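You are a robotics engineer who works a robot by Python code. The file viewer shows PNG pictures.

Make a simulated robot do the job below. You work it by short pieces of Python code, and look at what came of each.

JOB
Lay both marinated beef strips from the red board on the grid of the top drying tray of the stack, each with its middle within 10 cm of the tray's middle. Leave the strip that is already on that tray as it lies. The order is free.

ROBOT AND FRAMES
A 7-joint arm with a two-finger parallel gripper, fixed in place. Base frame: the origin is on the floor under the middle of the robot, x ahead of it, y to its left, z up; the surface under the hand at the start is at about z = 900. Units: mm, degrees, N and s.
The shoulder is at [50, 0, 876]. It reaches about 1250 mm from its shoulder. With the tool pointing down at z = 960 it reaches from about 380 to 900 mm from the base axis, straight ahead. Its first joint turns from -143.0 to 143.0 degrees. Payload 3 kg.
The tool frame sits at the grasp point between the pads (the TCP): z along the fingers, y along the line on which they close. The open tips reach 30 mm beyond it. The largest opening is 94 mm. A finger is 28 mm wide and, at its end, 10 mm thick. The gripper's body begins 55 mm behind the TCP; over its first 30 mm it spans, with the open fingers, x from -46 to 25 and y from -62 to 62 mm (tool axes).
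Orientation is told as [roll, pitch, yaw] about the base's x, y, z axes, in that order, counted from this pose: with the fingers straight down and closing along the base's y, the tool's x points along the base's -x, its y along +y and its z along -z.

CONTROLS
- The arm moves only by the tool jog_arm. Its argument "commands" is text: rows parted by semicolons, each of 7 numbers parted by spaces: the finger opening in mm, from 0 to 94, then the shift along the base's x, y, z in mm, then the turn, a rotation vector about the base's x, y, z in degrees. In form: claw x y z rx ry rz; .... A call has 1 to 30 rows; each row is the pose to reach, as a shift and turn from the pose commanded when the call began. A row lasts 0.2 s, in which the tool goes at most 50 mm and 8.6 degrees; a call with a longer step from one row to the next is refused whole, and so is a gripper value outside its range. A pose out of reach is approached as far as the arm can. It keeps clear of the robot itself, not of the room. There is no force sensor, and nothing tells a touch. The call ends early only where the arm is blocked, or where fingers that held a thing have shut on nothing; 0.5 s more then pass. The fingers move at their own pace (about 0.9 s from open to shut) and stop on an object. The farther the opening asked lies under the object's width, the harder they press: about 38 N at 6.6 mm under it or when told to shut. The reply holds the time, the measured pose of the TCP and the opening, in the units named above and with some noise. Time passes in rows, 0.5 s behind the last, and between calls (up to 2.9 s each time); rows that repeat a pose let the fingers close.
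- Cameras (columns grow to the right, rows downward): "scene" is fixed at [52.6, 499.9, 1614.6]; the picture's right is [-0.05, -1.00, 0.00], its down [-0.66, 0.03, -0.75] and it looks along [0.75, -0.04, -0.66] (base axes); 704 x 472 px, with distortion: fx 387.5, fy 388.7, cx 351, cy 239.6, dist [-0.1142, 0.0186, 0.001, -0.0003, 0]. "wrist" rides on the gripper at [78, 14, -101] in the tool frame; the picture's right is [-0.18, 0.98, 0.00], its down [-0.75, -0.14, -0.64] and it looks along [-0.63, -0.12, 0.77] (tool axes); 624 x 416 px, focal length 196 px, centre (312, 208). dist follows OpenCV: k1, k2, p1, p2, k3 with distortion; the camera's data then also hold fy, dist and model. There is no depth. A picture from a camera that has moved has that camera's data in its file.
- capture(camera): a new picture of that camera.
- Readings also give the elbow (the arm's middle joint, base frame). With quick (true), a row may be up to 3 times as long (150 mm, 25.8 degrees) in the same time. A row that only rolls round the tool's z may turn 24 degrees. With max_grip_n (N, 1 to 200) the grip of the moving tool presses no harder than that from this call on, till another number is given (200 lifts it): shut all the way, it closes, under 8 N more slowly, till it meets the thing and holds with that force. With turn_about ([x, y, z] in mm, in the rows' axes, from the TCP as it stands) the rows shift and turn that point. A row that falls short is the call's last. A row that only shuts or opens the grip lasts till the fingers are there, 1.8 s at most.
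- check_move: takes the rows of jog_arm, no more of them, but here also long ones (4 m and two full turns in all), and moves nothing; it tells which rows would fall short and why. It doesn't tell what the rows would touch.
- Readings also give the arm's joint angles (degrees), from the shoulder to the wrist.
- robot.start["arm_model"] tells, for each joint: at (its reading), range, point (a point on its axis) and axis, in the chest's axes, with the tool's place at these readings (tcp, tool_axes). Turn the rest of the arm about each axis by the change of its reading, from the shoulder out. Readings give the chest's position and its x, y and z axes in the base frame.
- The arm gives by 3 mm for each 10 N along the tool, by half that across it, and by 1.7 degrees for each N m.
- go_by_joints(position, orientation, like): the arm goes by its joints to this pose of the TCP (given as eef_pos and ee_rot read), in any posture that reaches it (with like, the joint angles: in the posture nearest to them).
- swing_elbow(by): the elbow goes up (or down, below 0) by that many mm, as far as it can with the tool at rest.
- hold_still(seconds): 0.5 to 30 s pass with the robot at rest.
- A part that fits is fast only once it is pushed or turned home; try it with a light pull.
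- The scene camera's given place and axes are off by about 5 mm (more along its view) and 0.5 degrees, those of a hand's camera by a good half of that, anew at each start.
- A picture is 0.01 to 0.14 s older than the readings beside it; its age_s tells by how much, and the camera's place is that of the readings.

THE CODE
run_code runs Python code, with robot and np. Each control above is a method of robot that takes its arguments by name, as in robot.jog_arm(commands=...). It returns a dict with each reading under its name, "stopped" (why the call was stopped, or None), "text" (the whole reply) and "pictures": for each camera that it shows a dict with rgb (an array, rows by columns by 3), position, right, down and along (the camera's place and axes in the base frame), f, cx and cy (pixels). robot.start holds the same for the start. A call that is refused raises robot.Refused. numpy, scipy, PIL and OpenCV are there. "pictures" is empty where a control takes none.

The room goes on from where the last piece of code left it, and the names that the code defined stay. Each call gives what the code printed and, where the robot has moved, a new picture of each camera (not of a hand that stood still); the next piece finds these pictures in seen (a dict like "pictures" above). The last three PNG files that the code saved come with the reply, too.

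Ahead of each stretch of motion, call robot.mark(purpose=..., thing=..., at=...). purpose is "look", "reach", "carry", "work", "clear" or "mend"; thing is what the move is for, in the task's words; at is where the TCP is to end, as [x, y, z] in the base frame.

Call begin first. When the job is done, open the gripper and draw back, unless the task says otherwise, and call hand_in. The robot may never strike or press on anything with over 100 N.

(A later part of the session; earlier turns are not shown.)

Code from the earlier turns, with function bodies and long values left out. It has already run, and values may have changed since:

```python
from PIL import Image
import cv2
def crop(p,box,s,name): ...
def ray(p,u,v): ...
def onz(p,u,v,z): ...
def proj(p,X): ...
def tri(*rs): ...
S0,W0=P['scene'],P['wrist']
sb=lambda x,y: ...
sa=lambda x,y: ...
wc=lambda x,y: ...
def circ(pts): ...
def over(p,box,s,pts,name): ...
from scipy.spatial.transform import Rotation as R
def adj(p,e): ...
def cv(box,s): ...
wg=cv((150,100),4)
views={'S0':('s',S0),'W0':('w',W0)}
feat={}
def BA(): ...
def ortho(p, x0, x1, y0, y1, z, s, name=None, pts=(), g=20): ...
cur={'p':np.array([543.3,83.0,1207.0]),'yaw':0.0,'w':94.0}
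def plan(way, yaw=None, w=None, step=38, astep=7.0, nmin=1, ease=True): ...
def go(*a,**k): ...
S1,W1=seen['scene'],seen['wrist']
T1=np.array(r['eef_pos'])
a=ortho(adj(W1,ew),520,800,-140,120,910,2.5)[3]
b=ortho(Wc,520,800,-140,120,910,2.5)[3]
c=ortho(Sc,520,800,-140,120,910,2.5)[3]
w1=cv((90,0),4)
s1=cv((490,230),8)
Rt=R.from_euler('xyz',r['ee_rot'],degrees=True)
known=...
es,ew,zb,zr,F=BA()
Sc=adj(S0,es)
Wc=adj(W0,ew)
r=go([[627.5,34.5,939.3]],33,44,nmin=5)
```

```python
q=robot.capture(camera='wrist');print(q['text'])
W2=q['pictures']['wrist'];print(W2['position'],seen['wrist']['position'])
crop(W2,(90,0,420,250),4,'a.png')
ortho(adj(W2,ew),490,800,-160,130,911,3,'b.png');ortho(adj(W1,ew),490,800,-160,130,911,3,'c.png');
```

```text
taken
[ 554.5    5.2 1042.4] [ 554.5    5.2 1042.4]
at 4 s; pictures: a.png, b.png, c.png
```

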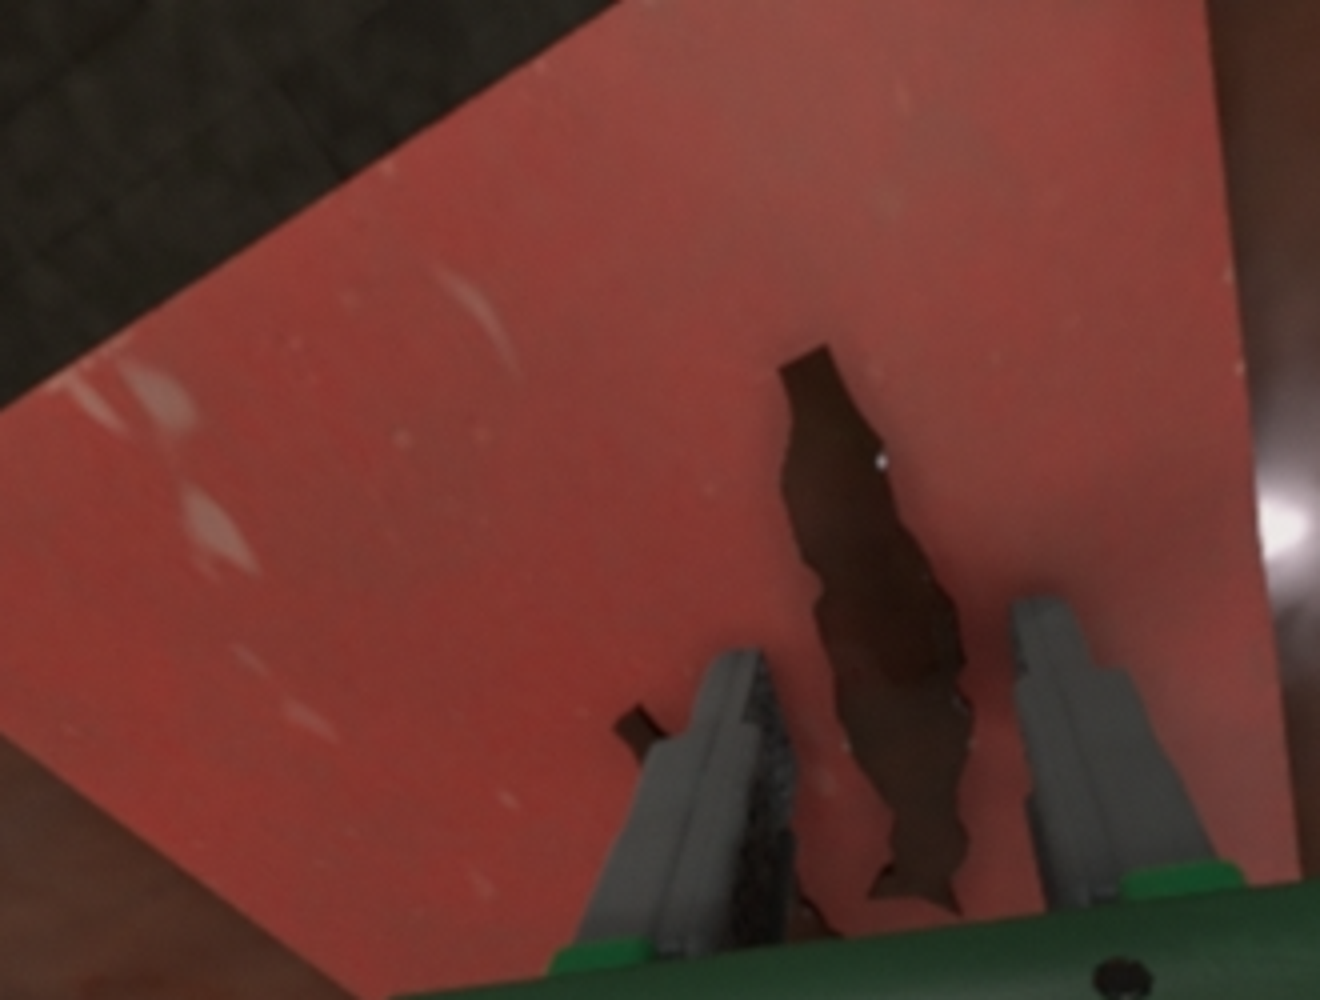

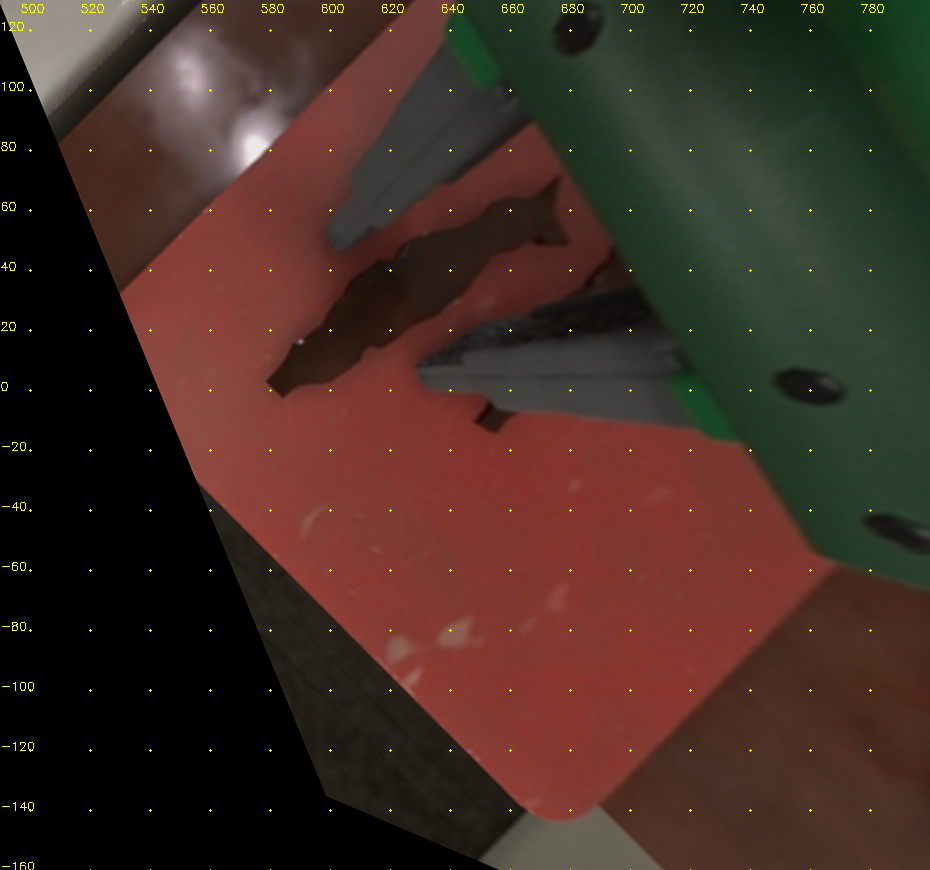

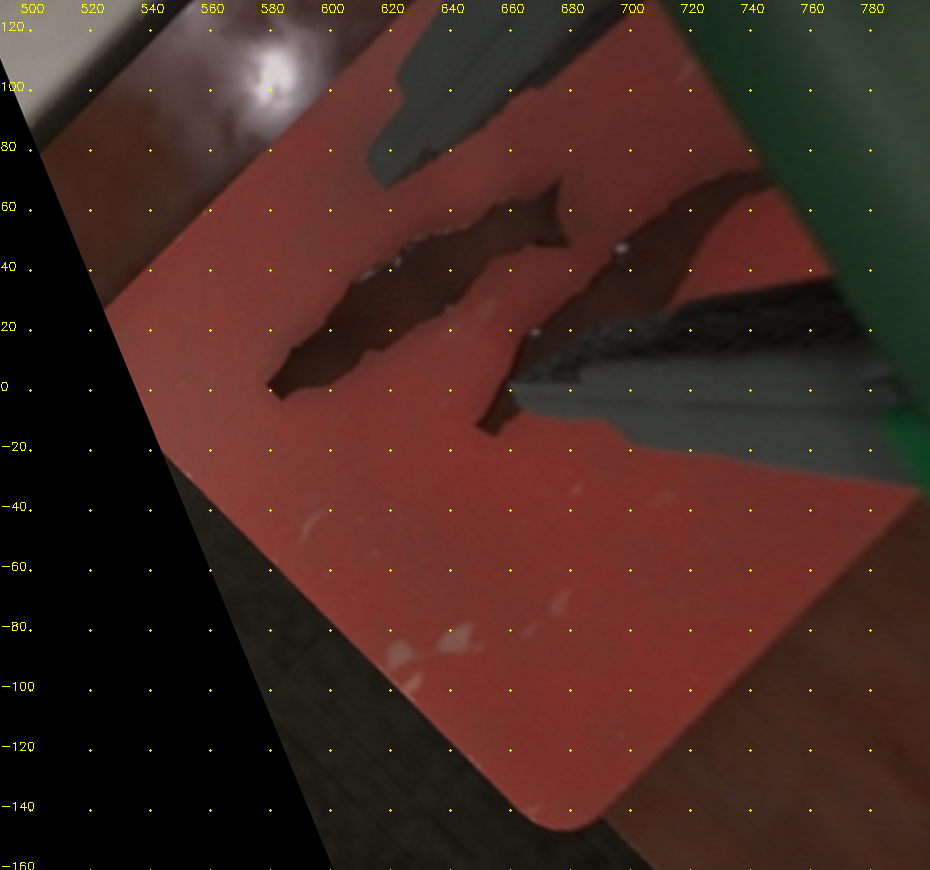

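```python
from scipy.ndimage import map_coordinates
def edge(p,z,a,b,n=25):
    a=np.array(a,float);b=np.array(b,float);t=(b-a)/np.linalg.norm(b-a);nn=np.array([-t[1],t[0]])
    im=np.asarray(p['rgb']).astype(float);g=im@[.3,.59,.11]
    out=[];ss=np.arange(-9,9.01,.1)
    for f in np.linspace(0,1,n):
        c=a+(b-a)*f
        pr=0
        for o in np.linspace(-2,2,5):
            X=c+o*t+ss[:,None]*nn;uv=proj(p,np.c_[X,np.full(len(ss),z)])
            pr=pr+map_coordinates(g,[uv[:,1],uv[:,0]],order=1)
        lo,hi=pr[:30].mean(),pr[-30:].mean()
        k=np.argmin(abs(pr[30:-30]-(lo+hi)/2))+30
        out.append(c+ss[k]*nn)
    out=np.array(out);m=out.mean(0);d=np.linalg.svd(out-m)[2][0];d*=np.sign(d@t)
    return m,np.degrees(np.arctan2(d[1],d[0])),np.std((out-m)@[-d[1],d[0]]),m@nn
for z in (906,909,912):
  for nme,W in (('W0',W0),('W1',W1),('W2',W2)):
    p=adj(W,ew)
    e1=edge(p,z,(535,37),(560,62));e2=edge(p,z,(700,-131),(755,-76));e3=edge(p,z,(565,-42),(655,-132))
    print(z,nme,p['position'],'e1 %.1f %.2f %.2f'%e1[1:],'e2 %.1f %.2f %.2f'%e2[1:],'e3 %.1f %.2f %.2f'%e3[1:],'width %.2f'%(e1[3]-e2[3]))
def shift(pa,pb,c,z,h=14):
    A=ortho(pa,c[0]-h,c[0]+h,c[1]-h,c[1]+h,z,5)[0];B=ortho(pb,c[0]-h-6,c[0]+h+6,c[1]-h-6,c[1]+h+6,z,5)[0]
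    f=lambda I:cv2.GaussianBlur(cv2.cvtColor(I,cv2.COLOR_RGB2GRAY).astype(np.float32),(0,0),4)
    m=cv2.matchTemplate(f(B),f(A),cv2.TM_CCOEFF_NORMED);_,v,_,l=cv2.minMaxLoc(m)
    return np.array([(l[0]-30)/5,-(l[1]-30)/5]),round(v,2)
for c in [(586,3),(615,26),(668,56),(642,-83),(594,-43),(677,-72)]:
    print(c,shift(adj(W1,ew),adj(W0,ew),c,909,9),shift(adj(W1,ew),adj(W2,ew),c,909,9))
```

```text
906 W0 [ 470.2   95.  1309. ] e1 46.3 0.08 -351.59 e2 39.9 1.82 -588.52 e3 -45.2 0.13 368.47 width 236.93
906 W1 [ 558.6    2.9 1096.2] e1 45.0 0.06 -351.03 e2 45.0 0.08 -592.93 e3 -45.2 0.06 369.08 width 241.90
906 W2 [ 558.5    4.6 1042.5] e1 45.0 0.06 -350.52 e2 45.3 0.07 -592.45 e3 -45.1 0.05 370.18 width 241.93
909 W0 [ 470.2   95.  1309. ] e1 46.2 0.10 -350.96 e2 39.4 2.39 -586.64 e3 -45.1 0.15 368.71 width 235.68
909 W1 [ 558.6    2.9 1096.2] e1 45.0 0.06 -351.72 e2 45.0 0.11 -589.81 e3 -45.2 0.07 369.53 width 238.09
909 W2 [ 558.5    4.6 1042.5] e1 44.9 0.05 -351.43 e2 45.3 0.09 -587.94 e3 -45.1 0.07 370.77 width 236.51
912 W0 [ 470.2   95.  1309. ] e1 46.2 0.09 -350.28 e2 40.5 3.37 -586.28 e3 -45.2 0.13 368.93 width 236.00
912 W1 [ 558.6    2.9 1096.2] e1 44.9 0.06 -352.37 e2 45.1 0.10 -586.58 e3 -45.2 0.07 369.97 width 234.21
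912 W2 [ 558.5    4.6 1042.5] e1 44.9 0.06 -352.34 e2 45.3 0.08 -583.43 e3 -45.1 0.07 371.40 width 231.09
(586, 3) (array([0.4, 0. ]), 0.99) (array([0.2, 1. ]), 1.0)
(615, 26) (array([-0.6, -1.4]), 0.79) (array([5.2, 6. ]), 0.63)
(668, 56) (array([-1.4,  0.2]), 0.66) (array([-1. ,  0.6]), 0.79)
(642, -83) (array([0.2, 0. ]), 0.97) (array([0. , 1.4]), 1.0)
(594, -43) (array([0.2, 0. ]), 0.86) (array([0.2, 1.2]), 0.98)
(677, -72) (array([-0.4,  0.2]), 0.91) (array([-0.4,  1.2]), 0.97)
at 4 s; pictures: none, as the robot has not moved
```

```python
robot.mark(purpose='reach',thing='near marinated beef strip on the red board',at=[627.5,34.5,937])
r=go([[627.5,34.5,936.8]],33,38,nmin=2)
```

```text
time_s: 4.7
eef_pos: [627.2, 34.7, 941.0]
ee_rot: [0.1, 0.0, 33.1]
width: 37.3
joint angles: [-8.4, 9.8, 6.1, 24.6, -13.4, 17.5, -22.3]
elbow: [437.6, 2.7, 1367.7]
joints allow a turn about the tool's z of: [230.0, -170.0]
chest position: [-0.6, -0.1, 961.4]
chest axes: [[1.0, 0.0004, 0.0], [-0.0004, 1.0, 0.0], [0.0, 0.0, 1.0]] None
at 5 s; pictures: scene, wrist
```

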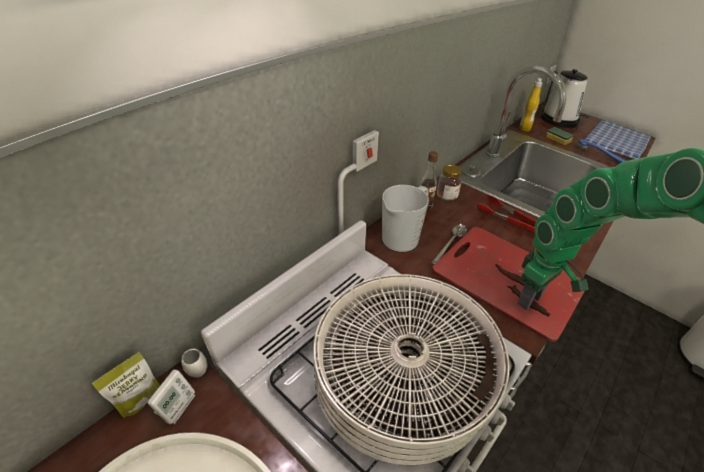

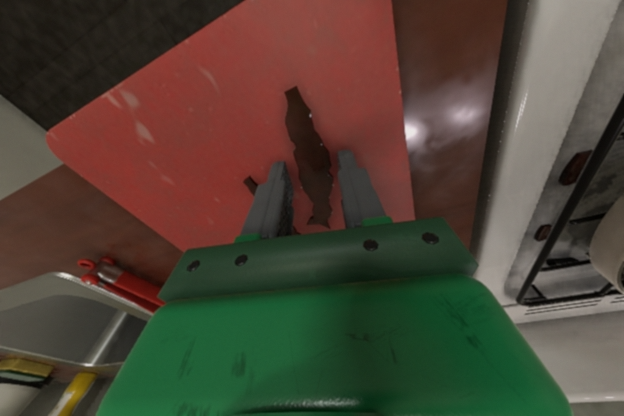

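```python
robot.mark(purpose='reach',thing='near marinated beef strip on the red board',at=[627.5,34.5,941.2])
r=robot.jog_arm(commands='37 0 0 4.4 0 0 0; 0 0 0 4.4 0 0 0',max_grip_n=10);print(r['text'],r['stopped'])
cur['p']=cur['p']+[0,0,4.4];cur['w']=0
crop(robot.capture(camera='wrist')['pictures']['wrist'],(220,60,410,250),5,'a.png')
```

```text
time_s: 7.4
eef_pos: [627.3, 34.3, 941.0]
ee_rot: [0.1, 0.0, 33.1]
width: 0.6
joint angles: [-8.4, 9.8, 6.1, 24.6, -13.4, 17.5, -22.3]
elbow: [438.2, 0.2, 1370.5]
joints allow a turn about the tool's z of: [230.0, -170.0]
chest position: [-0.5, -0.1, 961.4]
chest axes: [[1.0, 0.0004, -0.0001], [-0.0004, 1.0, 0.0], [0.0001, 0.0, 1.0]] None
at 7 s; pictures: scene, wrist, a.png
```

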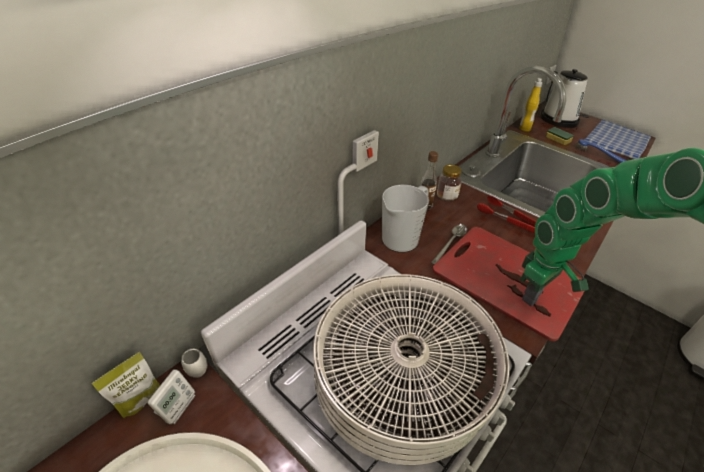

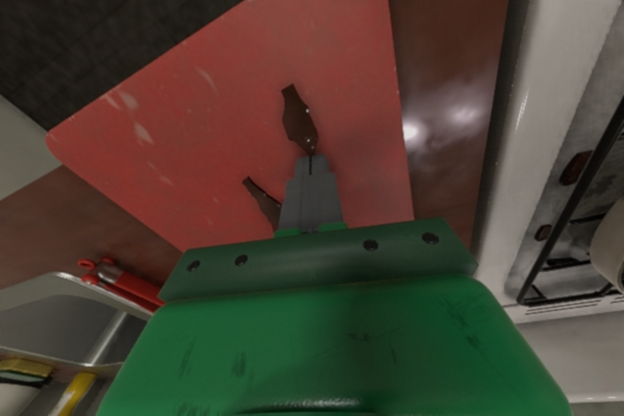

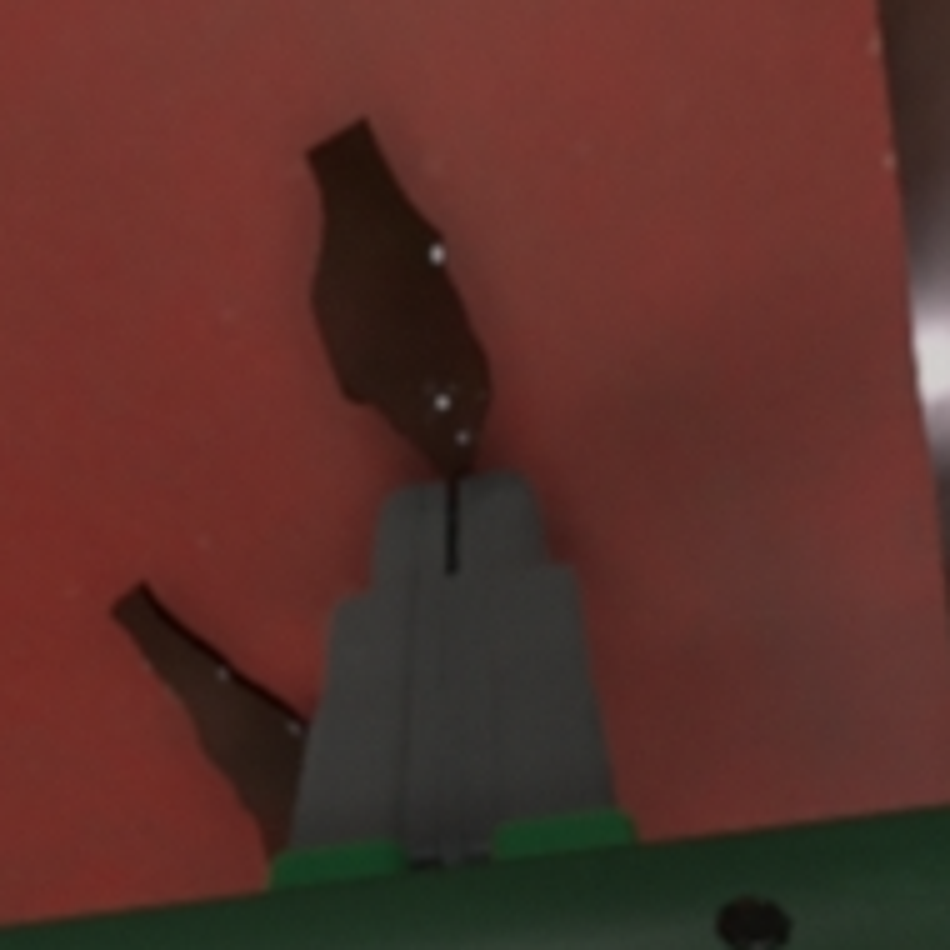

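```python
crop(seen['scene'],(490,250,590,340),8,'a.png')
robot.mark(purpose='carry',thing='near marinated beef strip',at=[622,42,1020])
r=go([[627.5,34.5,975],[622,42,1020]],nmin=5)
crop(robot.capture(camera='wrist')['pictures']['wrist'],(220,60,410,250),5,'b.png')
crop(robot.capture(camera='scene')['pictures']['scene'],(490,240,590,330),8,'c.png')
```

```text
time_s: 8.9
eef_pos: [621.3, 41.9, 1019.8]
ee_rot: [0.1, 0.0, 33.1]
width: 0.6
joint angles: [-9.9, 8.0, 6.1, 23.1, -12.4, 21.2, -22.5]
elbow: [404.0, 1.1, 1418.5]
joints allow a turn about the tool's z of: [220.0, -160.0]
chest position: [-0.5, -0.1, 961.4]
chest axes: [[1.0, 0.0004, -0.0001], [-0.0004, 1.0, 0.0], [0.0001, 0.0, 1.0]] None
at 9 s; pictures: scene, wrist, a.png, b.png, c.png
```

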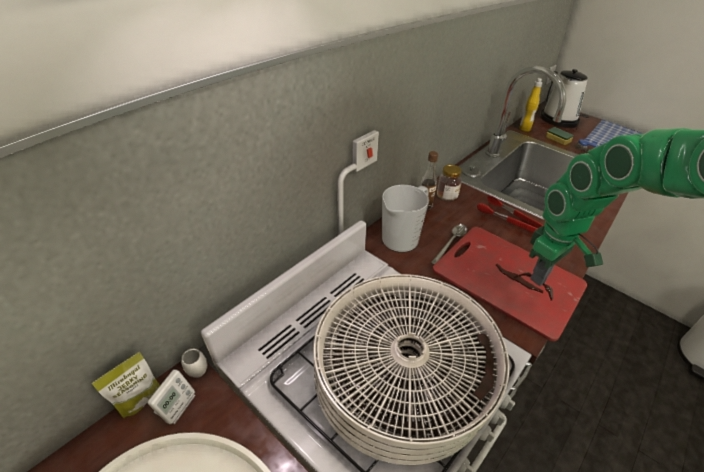

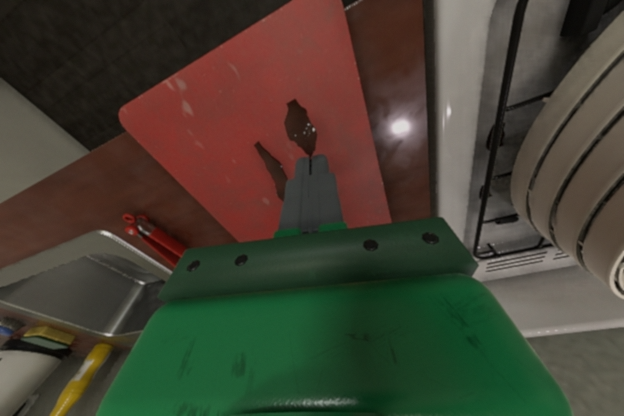

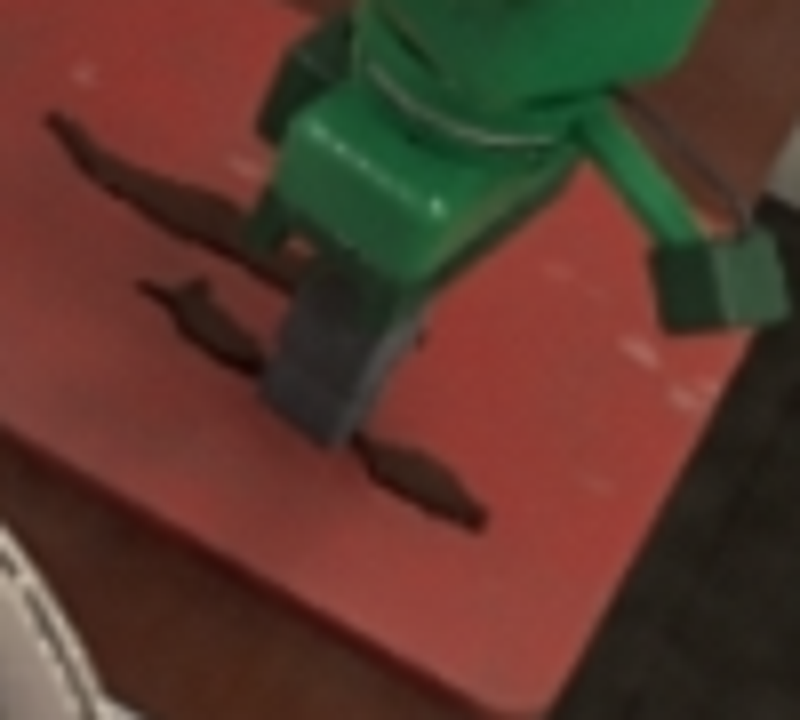

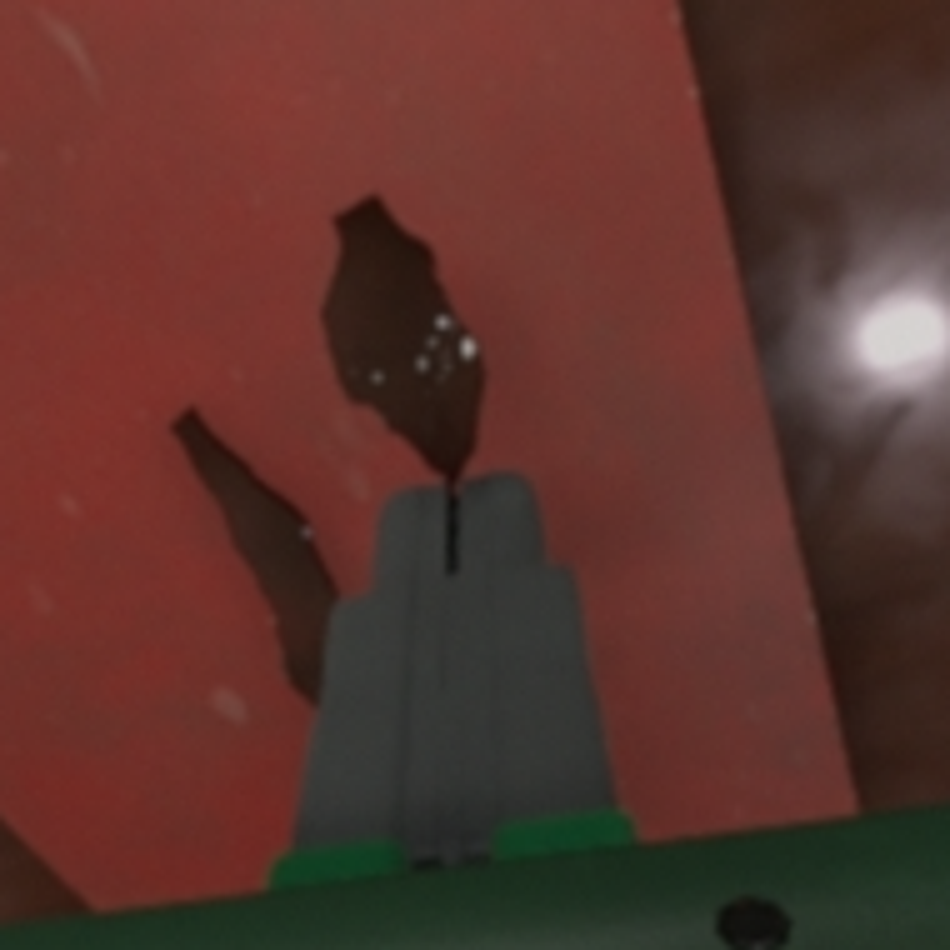

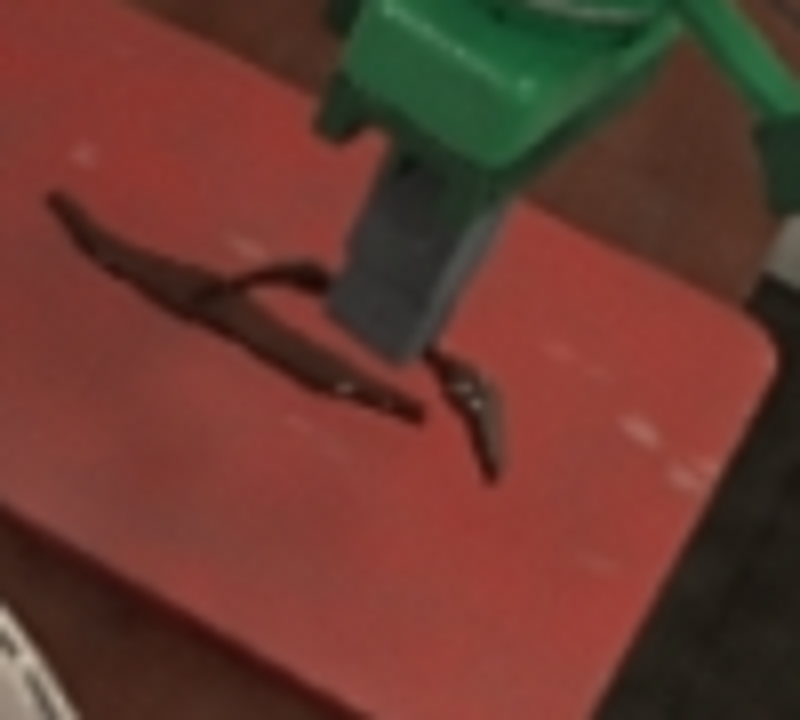

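```python
def bez(*c,n=40):
    from math import comb
    c=np.array([cur['p']]+[np.array(q,float) for q in c]);m=len(c)-1
    return [sum(comb(m,i)*t**i*(1-t)**(m-i)*c[i] for i in range(m+1)) for t in np.linspace(0,1,n+1)[1:]]
way=bez([612,60,1175],[420,365,1170],[386,414,1105])
for q in way[::4]: print(q,round(np.hypot(q[0]-441,q[1]-368)))
c,_=plan(way,50);chk=robot.check_move(commands=c)['text'];print(chk)
if 'every row' in chk:
    robot.mark(purpose='carry',thing='near marinated beef strip to the top drying tray',at=[386,414,1050])
    r=go(way,50)
```

```text
[ 620.9   43.9 1031.3] 371
[ 610.4   61.1 1070.8] 351
[ 591.5   91.6 1101.5] 315
[ 566.3  131.9 1123.9] 267
[ 536.7  178.8 1138.6] 212
[ 505.   229.1 1146.3] 153
[ 473.   279.5 1147.5] 94
[ 442.8  326.8 1142.9] 41
[ 416.5  367.7 1133.1] 24
[ 396.2  398.9 1118.6] 54
every row is in reach
time_s: 13.2
eef_pos: [387.9, 415.2, 1104.1]
ee_rot: [0.2, 0.3, 50.1]
width: 0.6
joint angles: [-44.6, 5.3, -5.8, 22.5, 11.7, 24.9, -5.5]
elbow: [219.2, 245.5, 1464.6]
joints allow a turn about the tool's z of: [190.0, -200.0]
chest position: [-0.6, -0.0, 961.4]
chest axes: [[1.0, 0.0004, 0.0], [-0.0004, 1.0, -0.0001], [0.0, 0.0001, 1.0]] None
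at 13 s; pictures: scene, wrist
```

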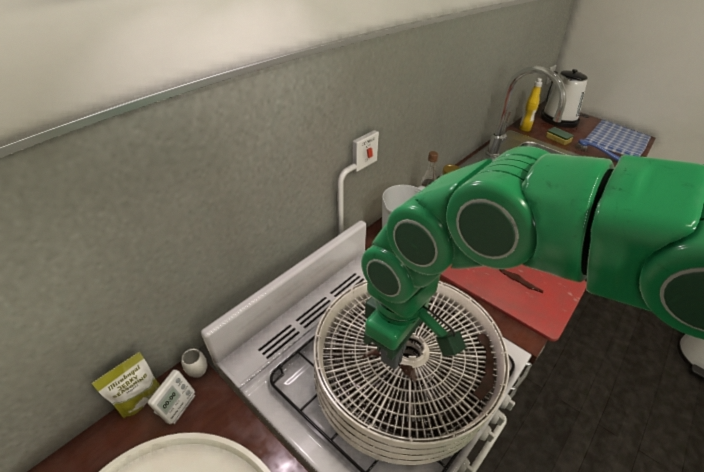

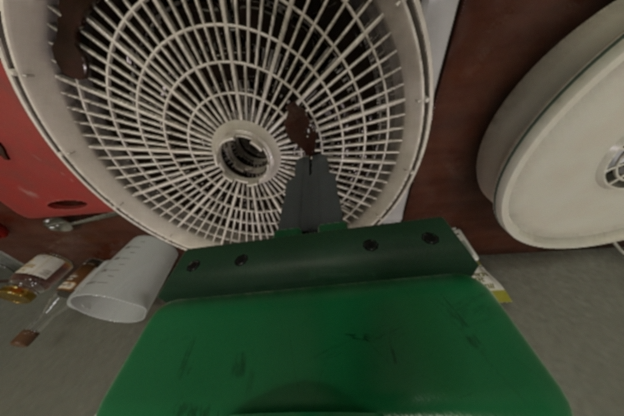

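```python
S3,W3=seen['scene'],seen['wrist']
W3c=adj(W3,ew)
def rings(p,z,c0,angs,rr=np.arange(45,135,.5),span=8):
    g=np.asarray(p['rgb']).astype(float).mean(2);best=None
    A,Rr=np.meshgrid(np.radians(angs),rr)
    def prof(c):
        uv=proj(p,np.c_[(c[0]+Rr*np.cos(A)).ravel(),(c[1]+Rr*np.sin(A)).ravel(),np.full(A.size,z)])
        v=map_coordinates(g,[uv[:,1],uv[:,0]],order=1,cval=np.nan).reshape(A.shape)
        return np.nanmean(v,1)
    from scipy.ndimage import gaussian_filter1d as gf
    from scipy.signal import find_peaks
    c=np.array(c0,float)
    for st,sp in((2,span),(.5,1.5)):
        cand=[c+[dx,dy] for dx in np.arange(-sp,sp+.1,st) for dy in np.arange(-sp,sp+.1,st)]
        sc=[np.std((lambda q:q-gf(q,10))(prof(k))) for k in cand];c=cand[int(np.argmax(sc))]
    pr=gf(prof(c),1.5);pk=find_peaks(pr,prominence=12)[0]
    return c,rr[pk]
for z in(1010,1016,1022):
    print(z,'scene',rings(Sc,z,(443,368),np.arange(0,360,2.3)),'wrist',rings(W3c,z,(441,368),np.arange(-190,30,1.7)))
ortho(W3c,250,630,180,560,1016,2.5,'a.png');ortho(Sc,250,630,180,560,1016,2.5,'b.png');crop(S3,(340,300,470,410),7,'c.png')
```

```text
1010 scene (array([445. , 367.5]), array([ 57. ,  78.5, 100. , 121.5])) wrist (array([445., 369.]), array([ 57.5,  79.5, 101.5, 123.5]))
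1016 scene (array([441.5, 368.5]), array([ 56.5,  77.5,  99. , 120. ])) wrist (array([441.5, 369. ]), array([ 56. ,  77. ,  98.5, 119.5]))
1022 scene (array([437.5, 370. ]), array([ 56.,  77.,  98., 119.])) wrist (array([438., 369.]), array([ 54.5,  75. ,  95. , 116. ]))
at 13 s; pictures: a.png, b.png, c.png
```

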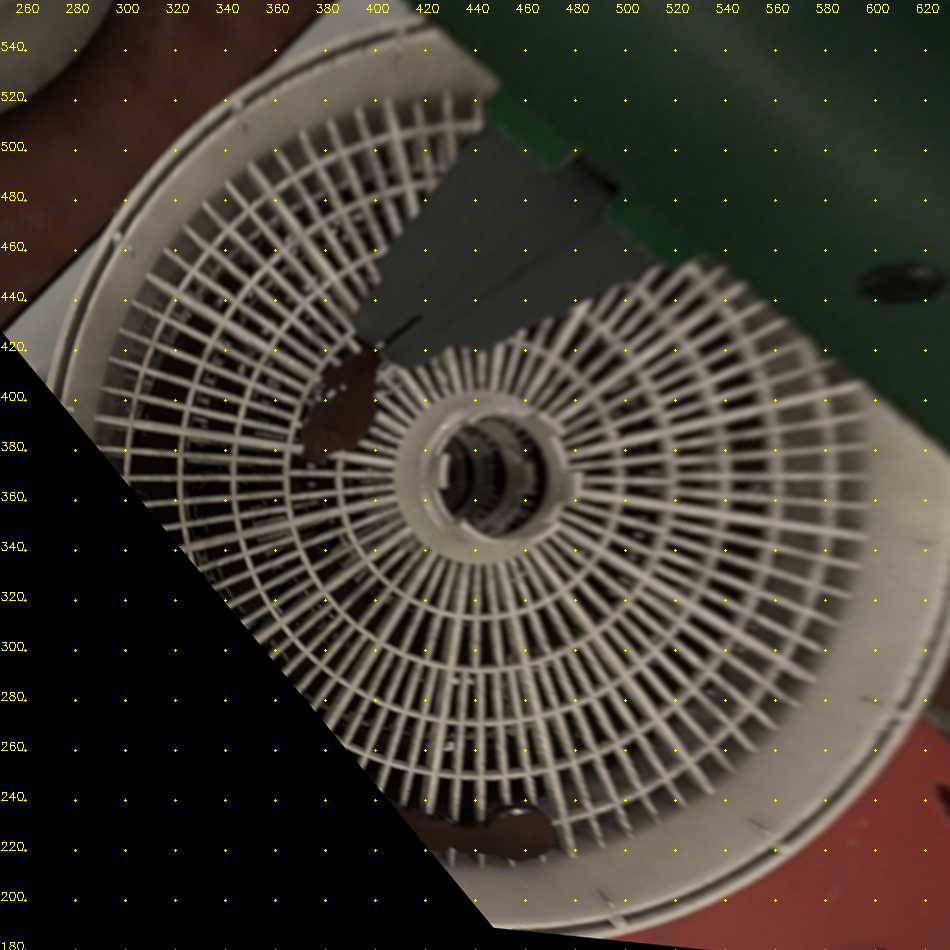

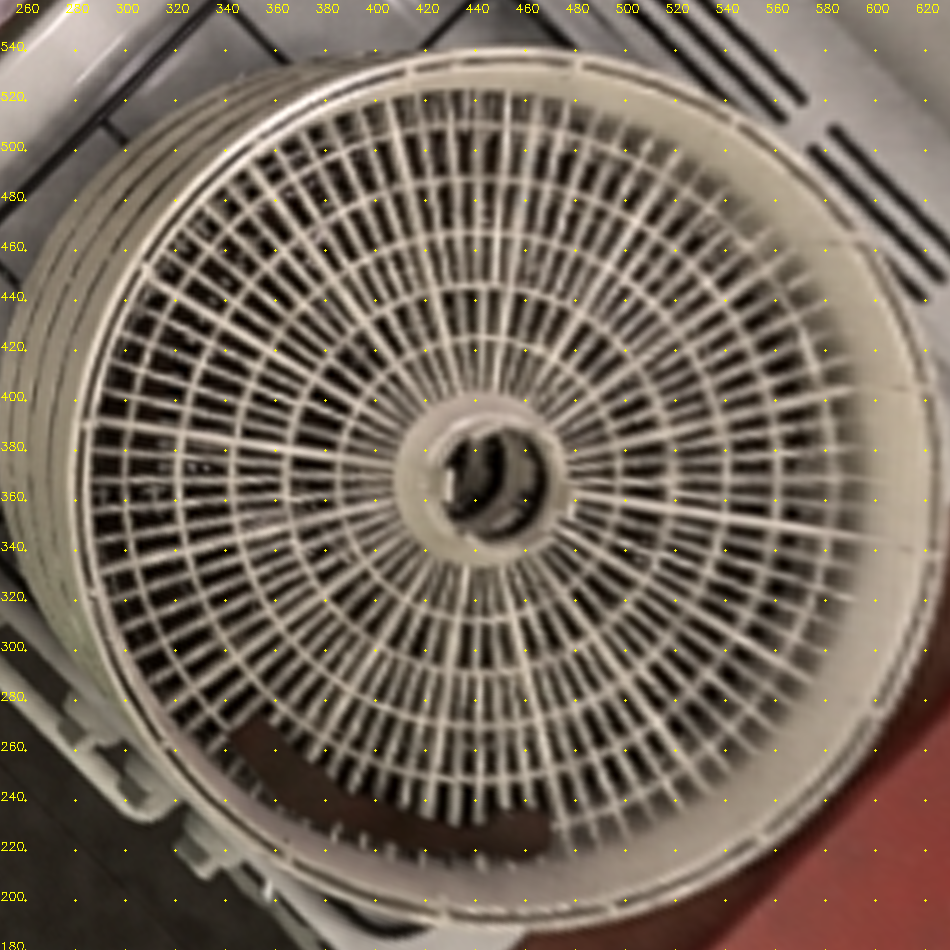

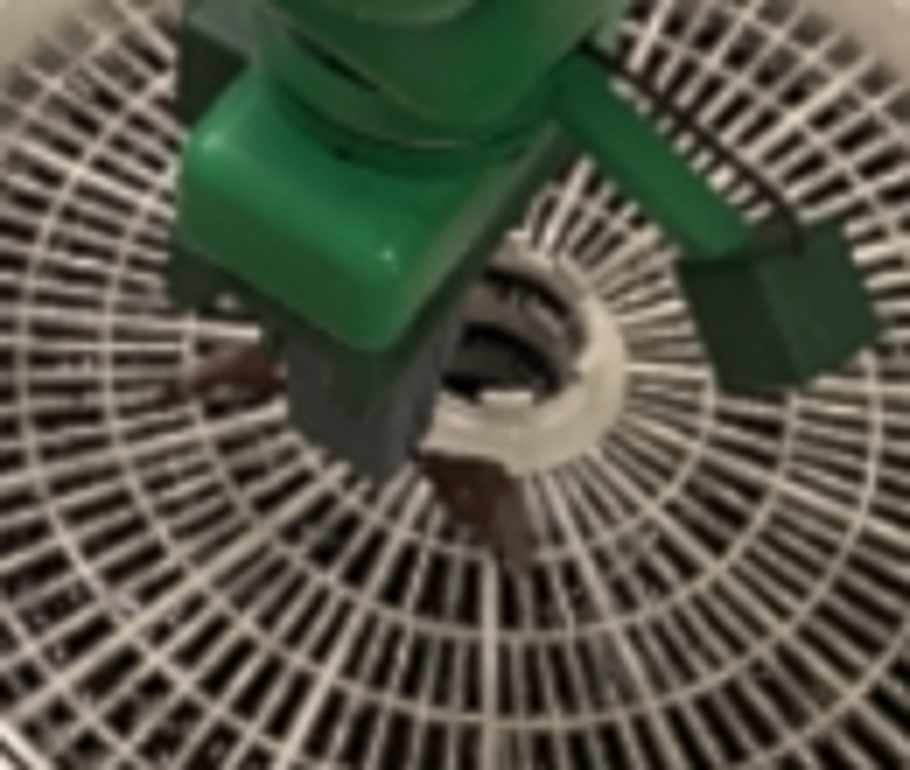

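```python
robot.mark(purpose='carry',thing='near marinated beef strip onto the grid of the top drying tray',at=[386,414,1050])
r=go([[386,414,1050.5]],nmin=6)
crop(robot.capture(camera='wrist')['pictures']['wrist'],(190,40,410,250),4,'a.png')
crop(robot.capture(camera='scene')['pictures']['scene'],(340,320,470,430),7,'b.png')
```

```text
time_s: 14.7
eef_pos: [385.9, 413.6, 1050.2]
ee_rot: [0.3, 0.3, 50.1]
width: 0.6
joint angles: [-45.7, 5.9, -5.7, 24.4, 12.2, 21.7, -6.1]
elbow: [228.8, 262.7, 1443.3]
joints allow a turn about the tool's z of: [200.0, -200.0]
chest position: [-0.6, -0.0, 961.4]
chest axes: [[1.0, 0.0004, 0.0], [-0.0004, 1.0, -0.0001], [0.0, 0.0001, 1.0]] None
at 15 s; pictures: scene, wrist, a.png, b.png
```

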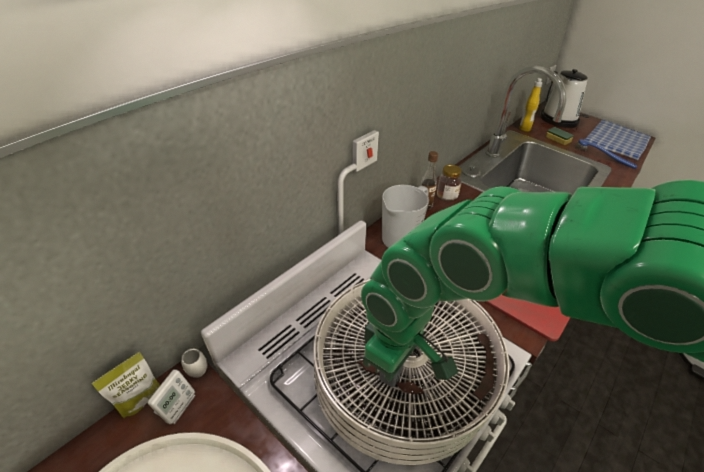

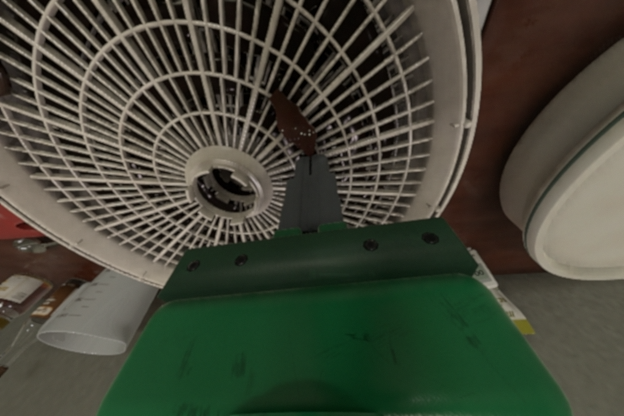

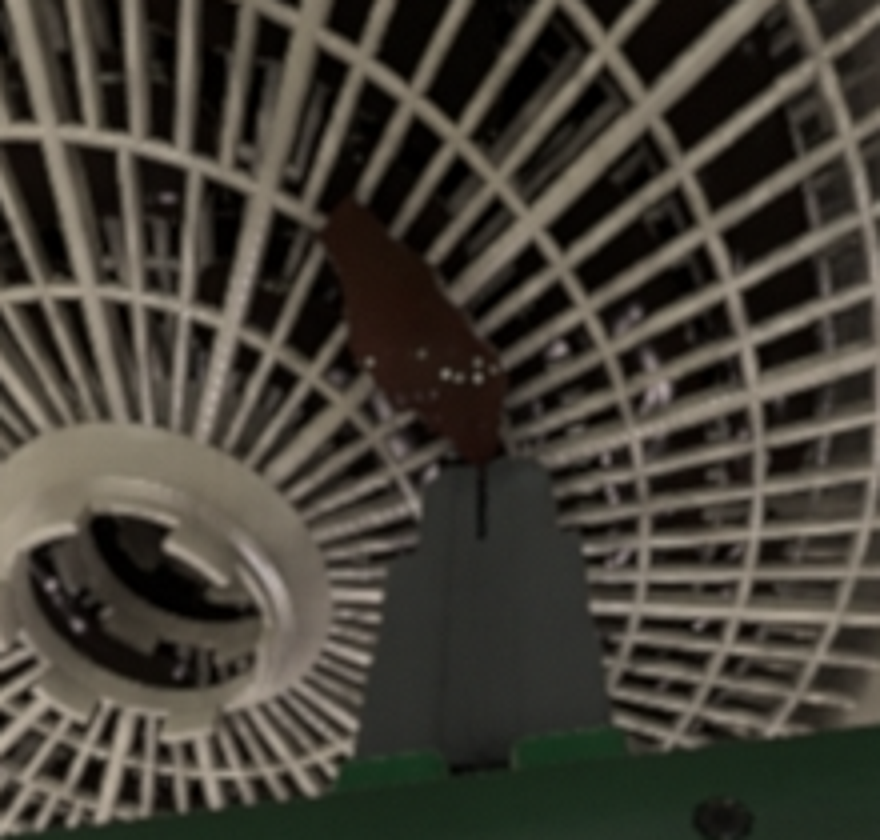

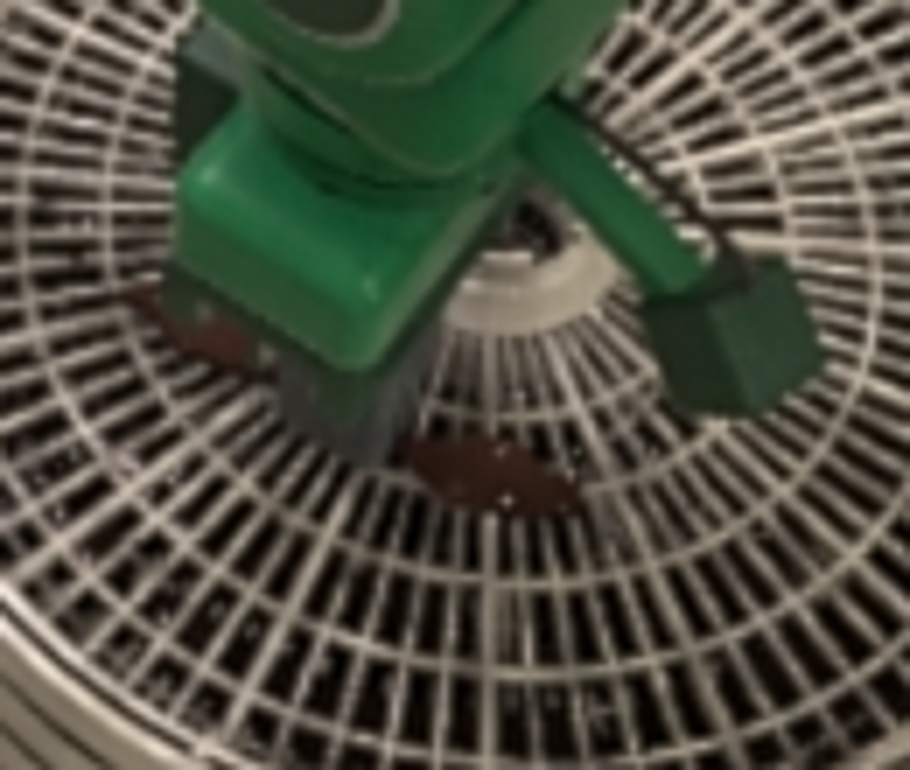

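```python
robot.mark(purpose='clear',thing='near marinated beef strip on the top drying tray',at=[386,414,1095])
r=robot.jog_arm(commands='40 0 0 0 0 0 0; 40 0 0 8 0 0 0; 40 0 0 24 0 0 0; 40 0 0 44.5 0 0 0');print(r['text'],r['stopped'])
cur['p']=cur['p']+[0,0,44.5];cur['w']=40
crop(robot.capture(camera='wrist')['pictures']['wrist'],(190,40,410,250),4,'a.png')
```

```text
time_s: 16.4
eef_pos: [385.6, 413.5, 1092.5]
ee_rot: [-0.1, -0.1, 50.1]
width: 40.3
joint angles: [-44.9, 5.2, -6.0, 23.0, 11.9, 24.1, -5.6]
elbow: [214.8, 245.8, 1464.1]
joints allow a turn about the tool's z of: [190.0, -200.0]
chest position: [-0.6, -0.0, 961.4]
chest axes: [[1.0, 0.0004, 0.0], [-0.0004, 1.0, -0.0001], [0.0, 0.0001, 1.0]] None
at 16 s; pictures: scene, wrist, a.png
```

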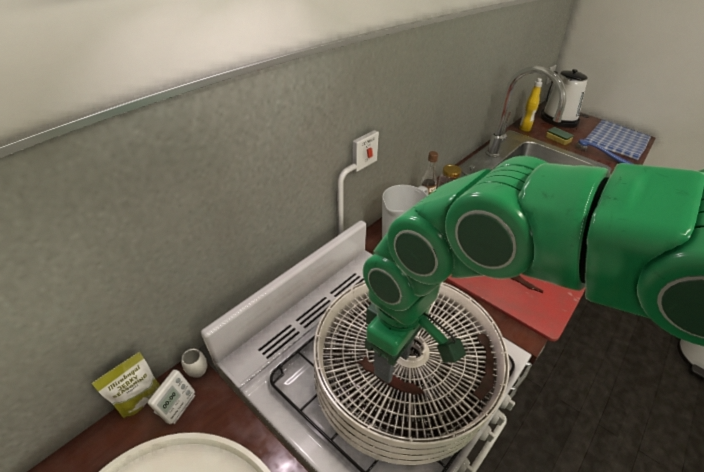

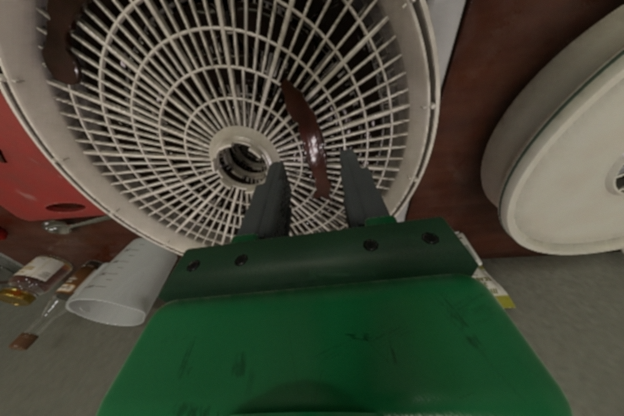

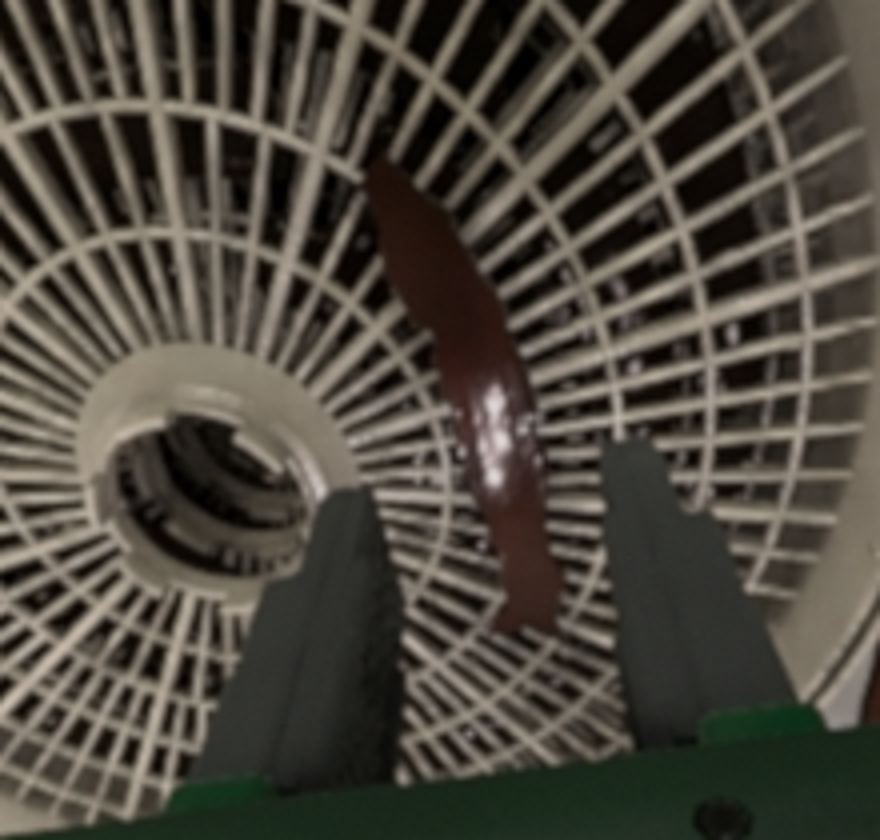

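```python
way=bez([470,310,1135],[698,35,1150],[698,35,975])
for q in way[::4]: print(q,round(np.hypot(q[0]-441,q[1]-368)))
c,_=plan(way,42,44,step=44);chk=robot.check_move(commands=c)['text'];print(chk)
if 'every row' in chk:
    robot.mark(purpose='reach',thing='second marinated beef strip on the red board',at=[698,35,941])
    r=go(way,42,44,step=44)
    W4=robot.capture(camera='wrist')['pictures']['wrist']
    ortho(adj(W4,ew),610,790,-50,110,911,5,'a.png',pts=[r['eef_pos']]);
```

```text
[ 392.6  405.9 1098. ] 61
[ 423.5  367.9 1108.5] 17
[ 460.3  322.9 1116.3] 49
[ 500.8  273.7 1120.4] 112
[ 542.6  223.  1119.8] 177
[ 583.5  173.3 1113.5] 241
[ 621.4  127.5 1100.4] 301
[ 654.    88.1 1079.7] 352
[ 679.    57.9 1050.3] 391
[ 694.3   39.5 1011.2] 415
every row is in reach
time_s: 20.4
eef_pos: [700.2, 35.3, 974.6]
ee_rot: [0.2, -0.1, 42.2]
width: 43.8
joint angles: [-11.6, 12.1, 7.8, 19.4, -13.5, 21.9, -34.5]
elbow: [475.1, 4.2, 1368.9]
joints allow a turn about the tool's z of: [220.0, -140.0]
chest position: [-0.5, -0.1, 961.4]
chest axes: [[1.0, 0.0004, -0.0001], [-0.0004, 1.0, 0.0], [0.0001, 0.0, 1.0]] None
at 20 s; pictures: scene, wrist, a.png
```

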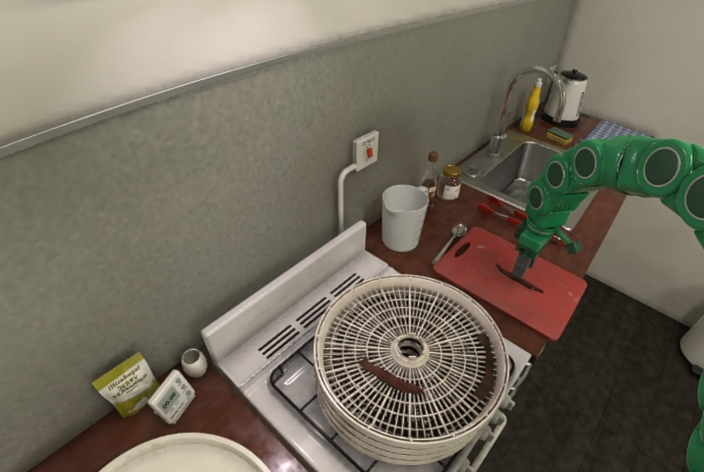

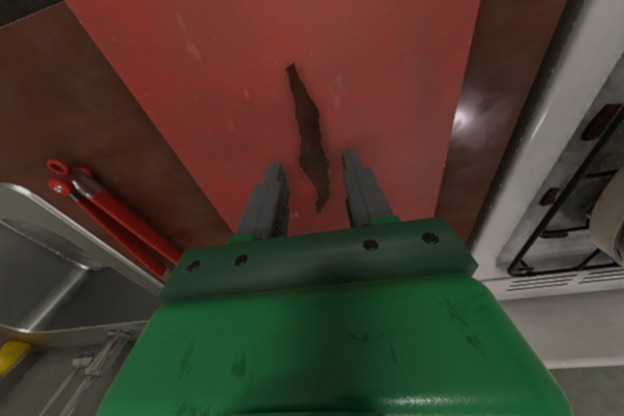

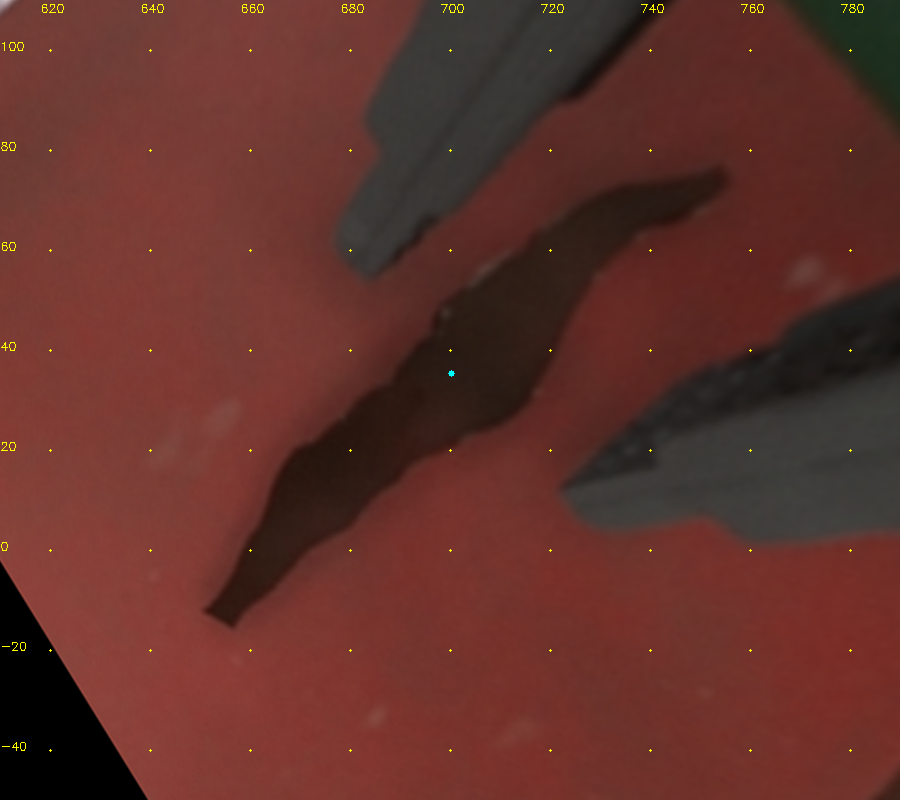

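```python
robot.mark(purpose='reach',thing='second marinated beef strip on the red board',at=[700,36,941])
r=go([[700,36,940.9]],42,40,nmin=4)
if abs(r['eef_pos'][2]-941)<1.2:
    r=robot.jog_arm(commands='0 0 0 0 0 0 0',max_grip_n=10);print(r['text'],r['stopped']);cur['w']=0
crop(robot.capture(camera='wrist')['pictures']['wrist'],(220,50,410,240),5,'a.png')
crop(robot.capture(camera='scene')['pictures']['scene'],(480,230,580,320),8,'b.png')
```

```text
time_s: 21.5
eef_pos: [700.8, 36.9, 940.9]
ee_rot: [0.2, 0.0, 41.7]
width: 40.5
joint angles: [-11.3, 12.8, 7.7, 20.0, -13.5, 20.5, -33.7]
elbow: [486.3, 2.6, 1346.4]
joints allow a turn about the tool's z of: [220.0, -140.0]
chest position: [-0.6, -0.1, 961.4]
chest axes: [[1.0, 0.0004, 0.0], [-0.0004, 1.0, 0.0], [0.0, 0.0, 1.0]] None
time_s: 24.3
eef_pos: [700.7, 37.2, 940.8]
ee_rot: [0.0, 0.0, 42.1]
width: 0.7
joint angles: [-11.3, 12.8, 7.6, 20.0, -13.6, 20.5, -33.8]
elbow: [486.0, 5.2, 1347.8]
joints allow a turn about the tool's z of: [220.0, -140.0]
chest position: [-0.5, -0.1, 961.4]
chest axes: [[1.0, 0.0004, -0.0001], [-0.0004, 1.0, 0.0], [0.0001, 0.0, 1.0]] None
at 24 s; pictures: scene, wrist, a.png, b.png
```

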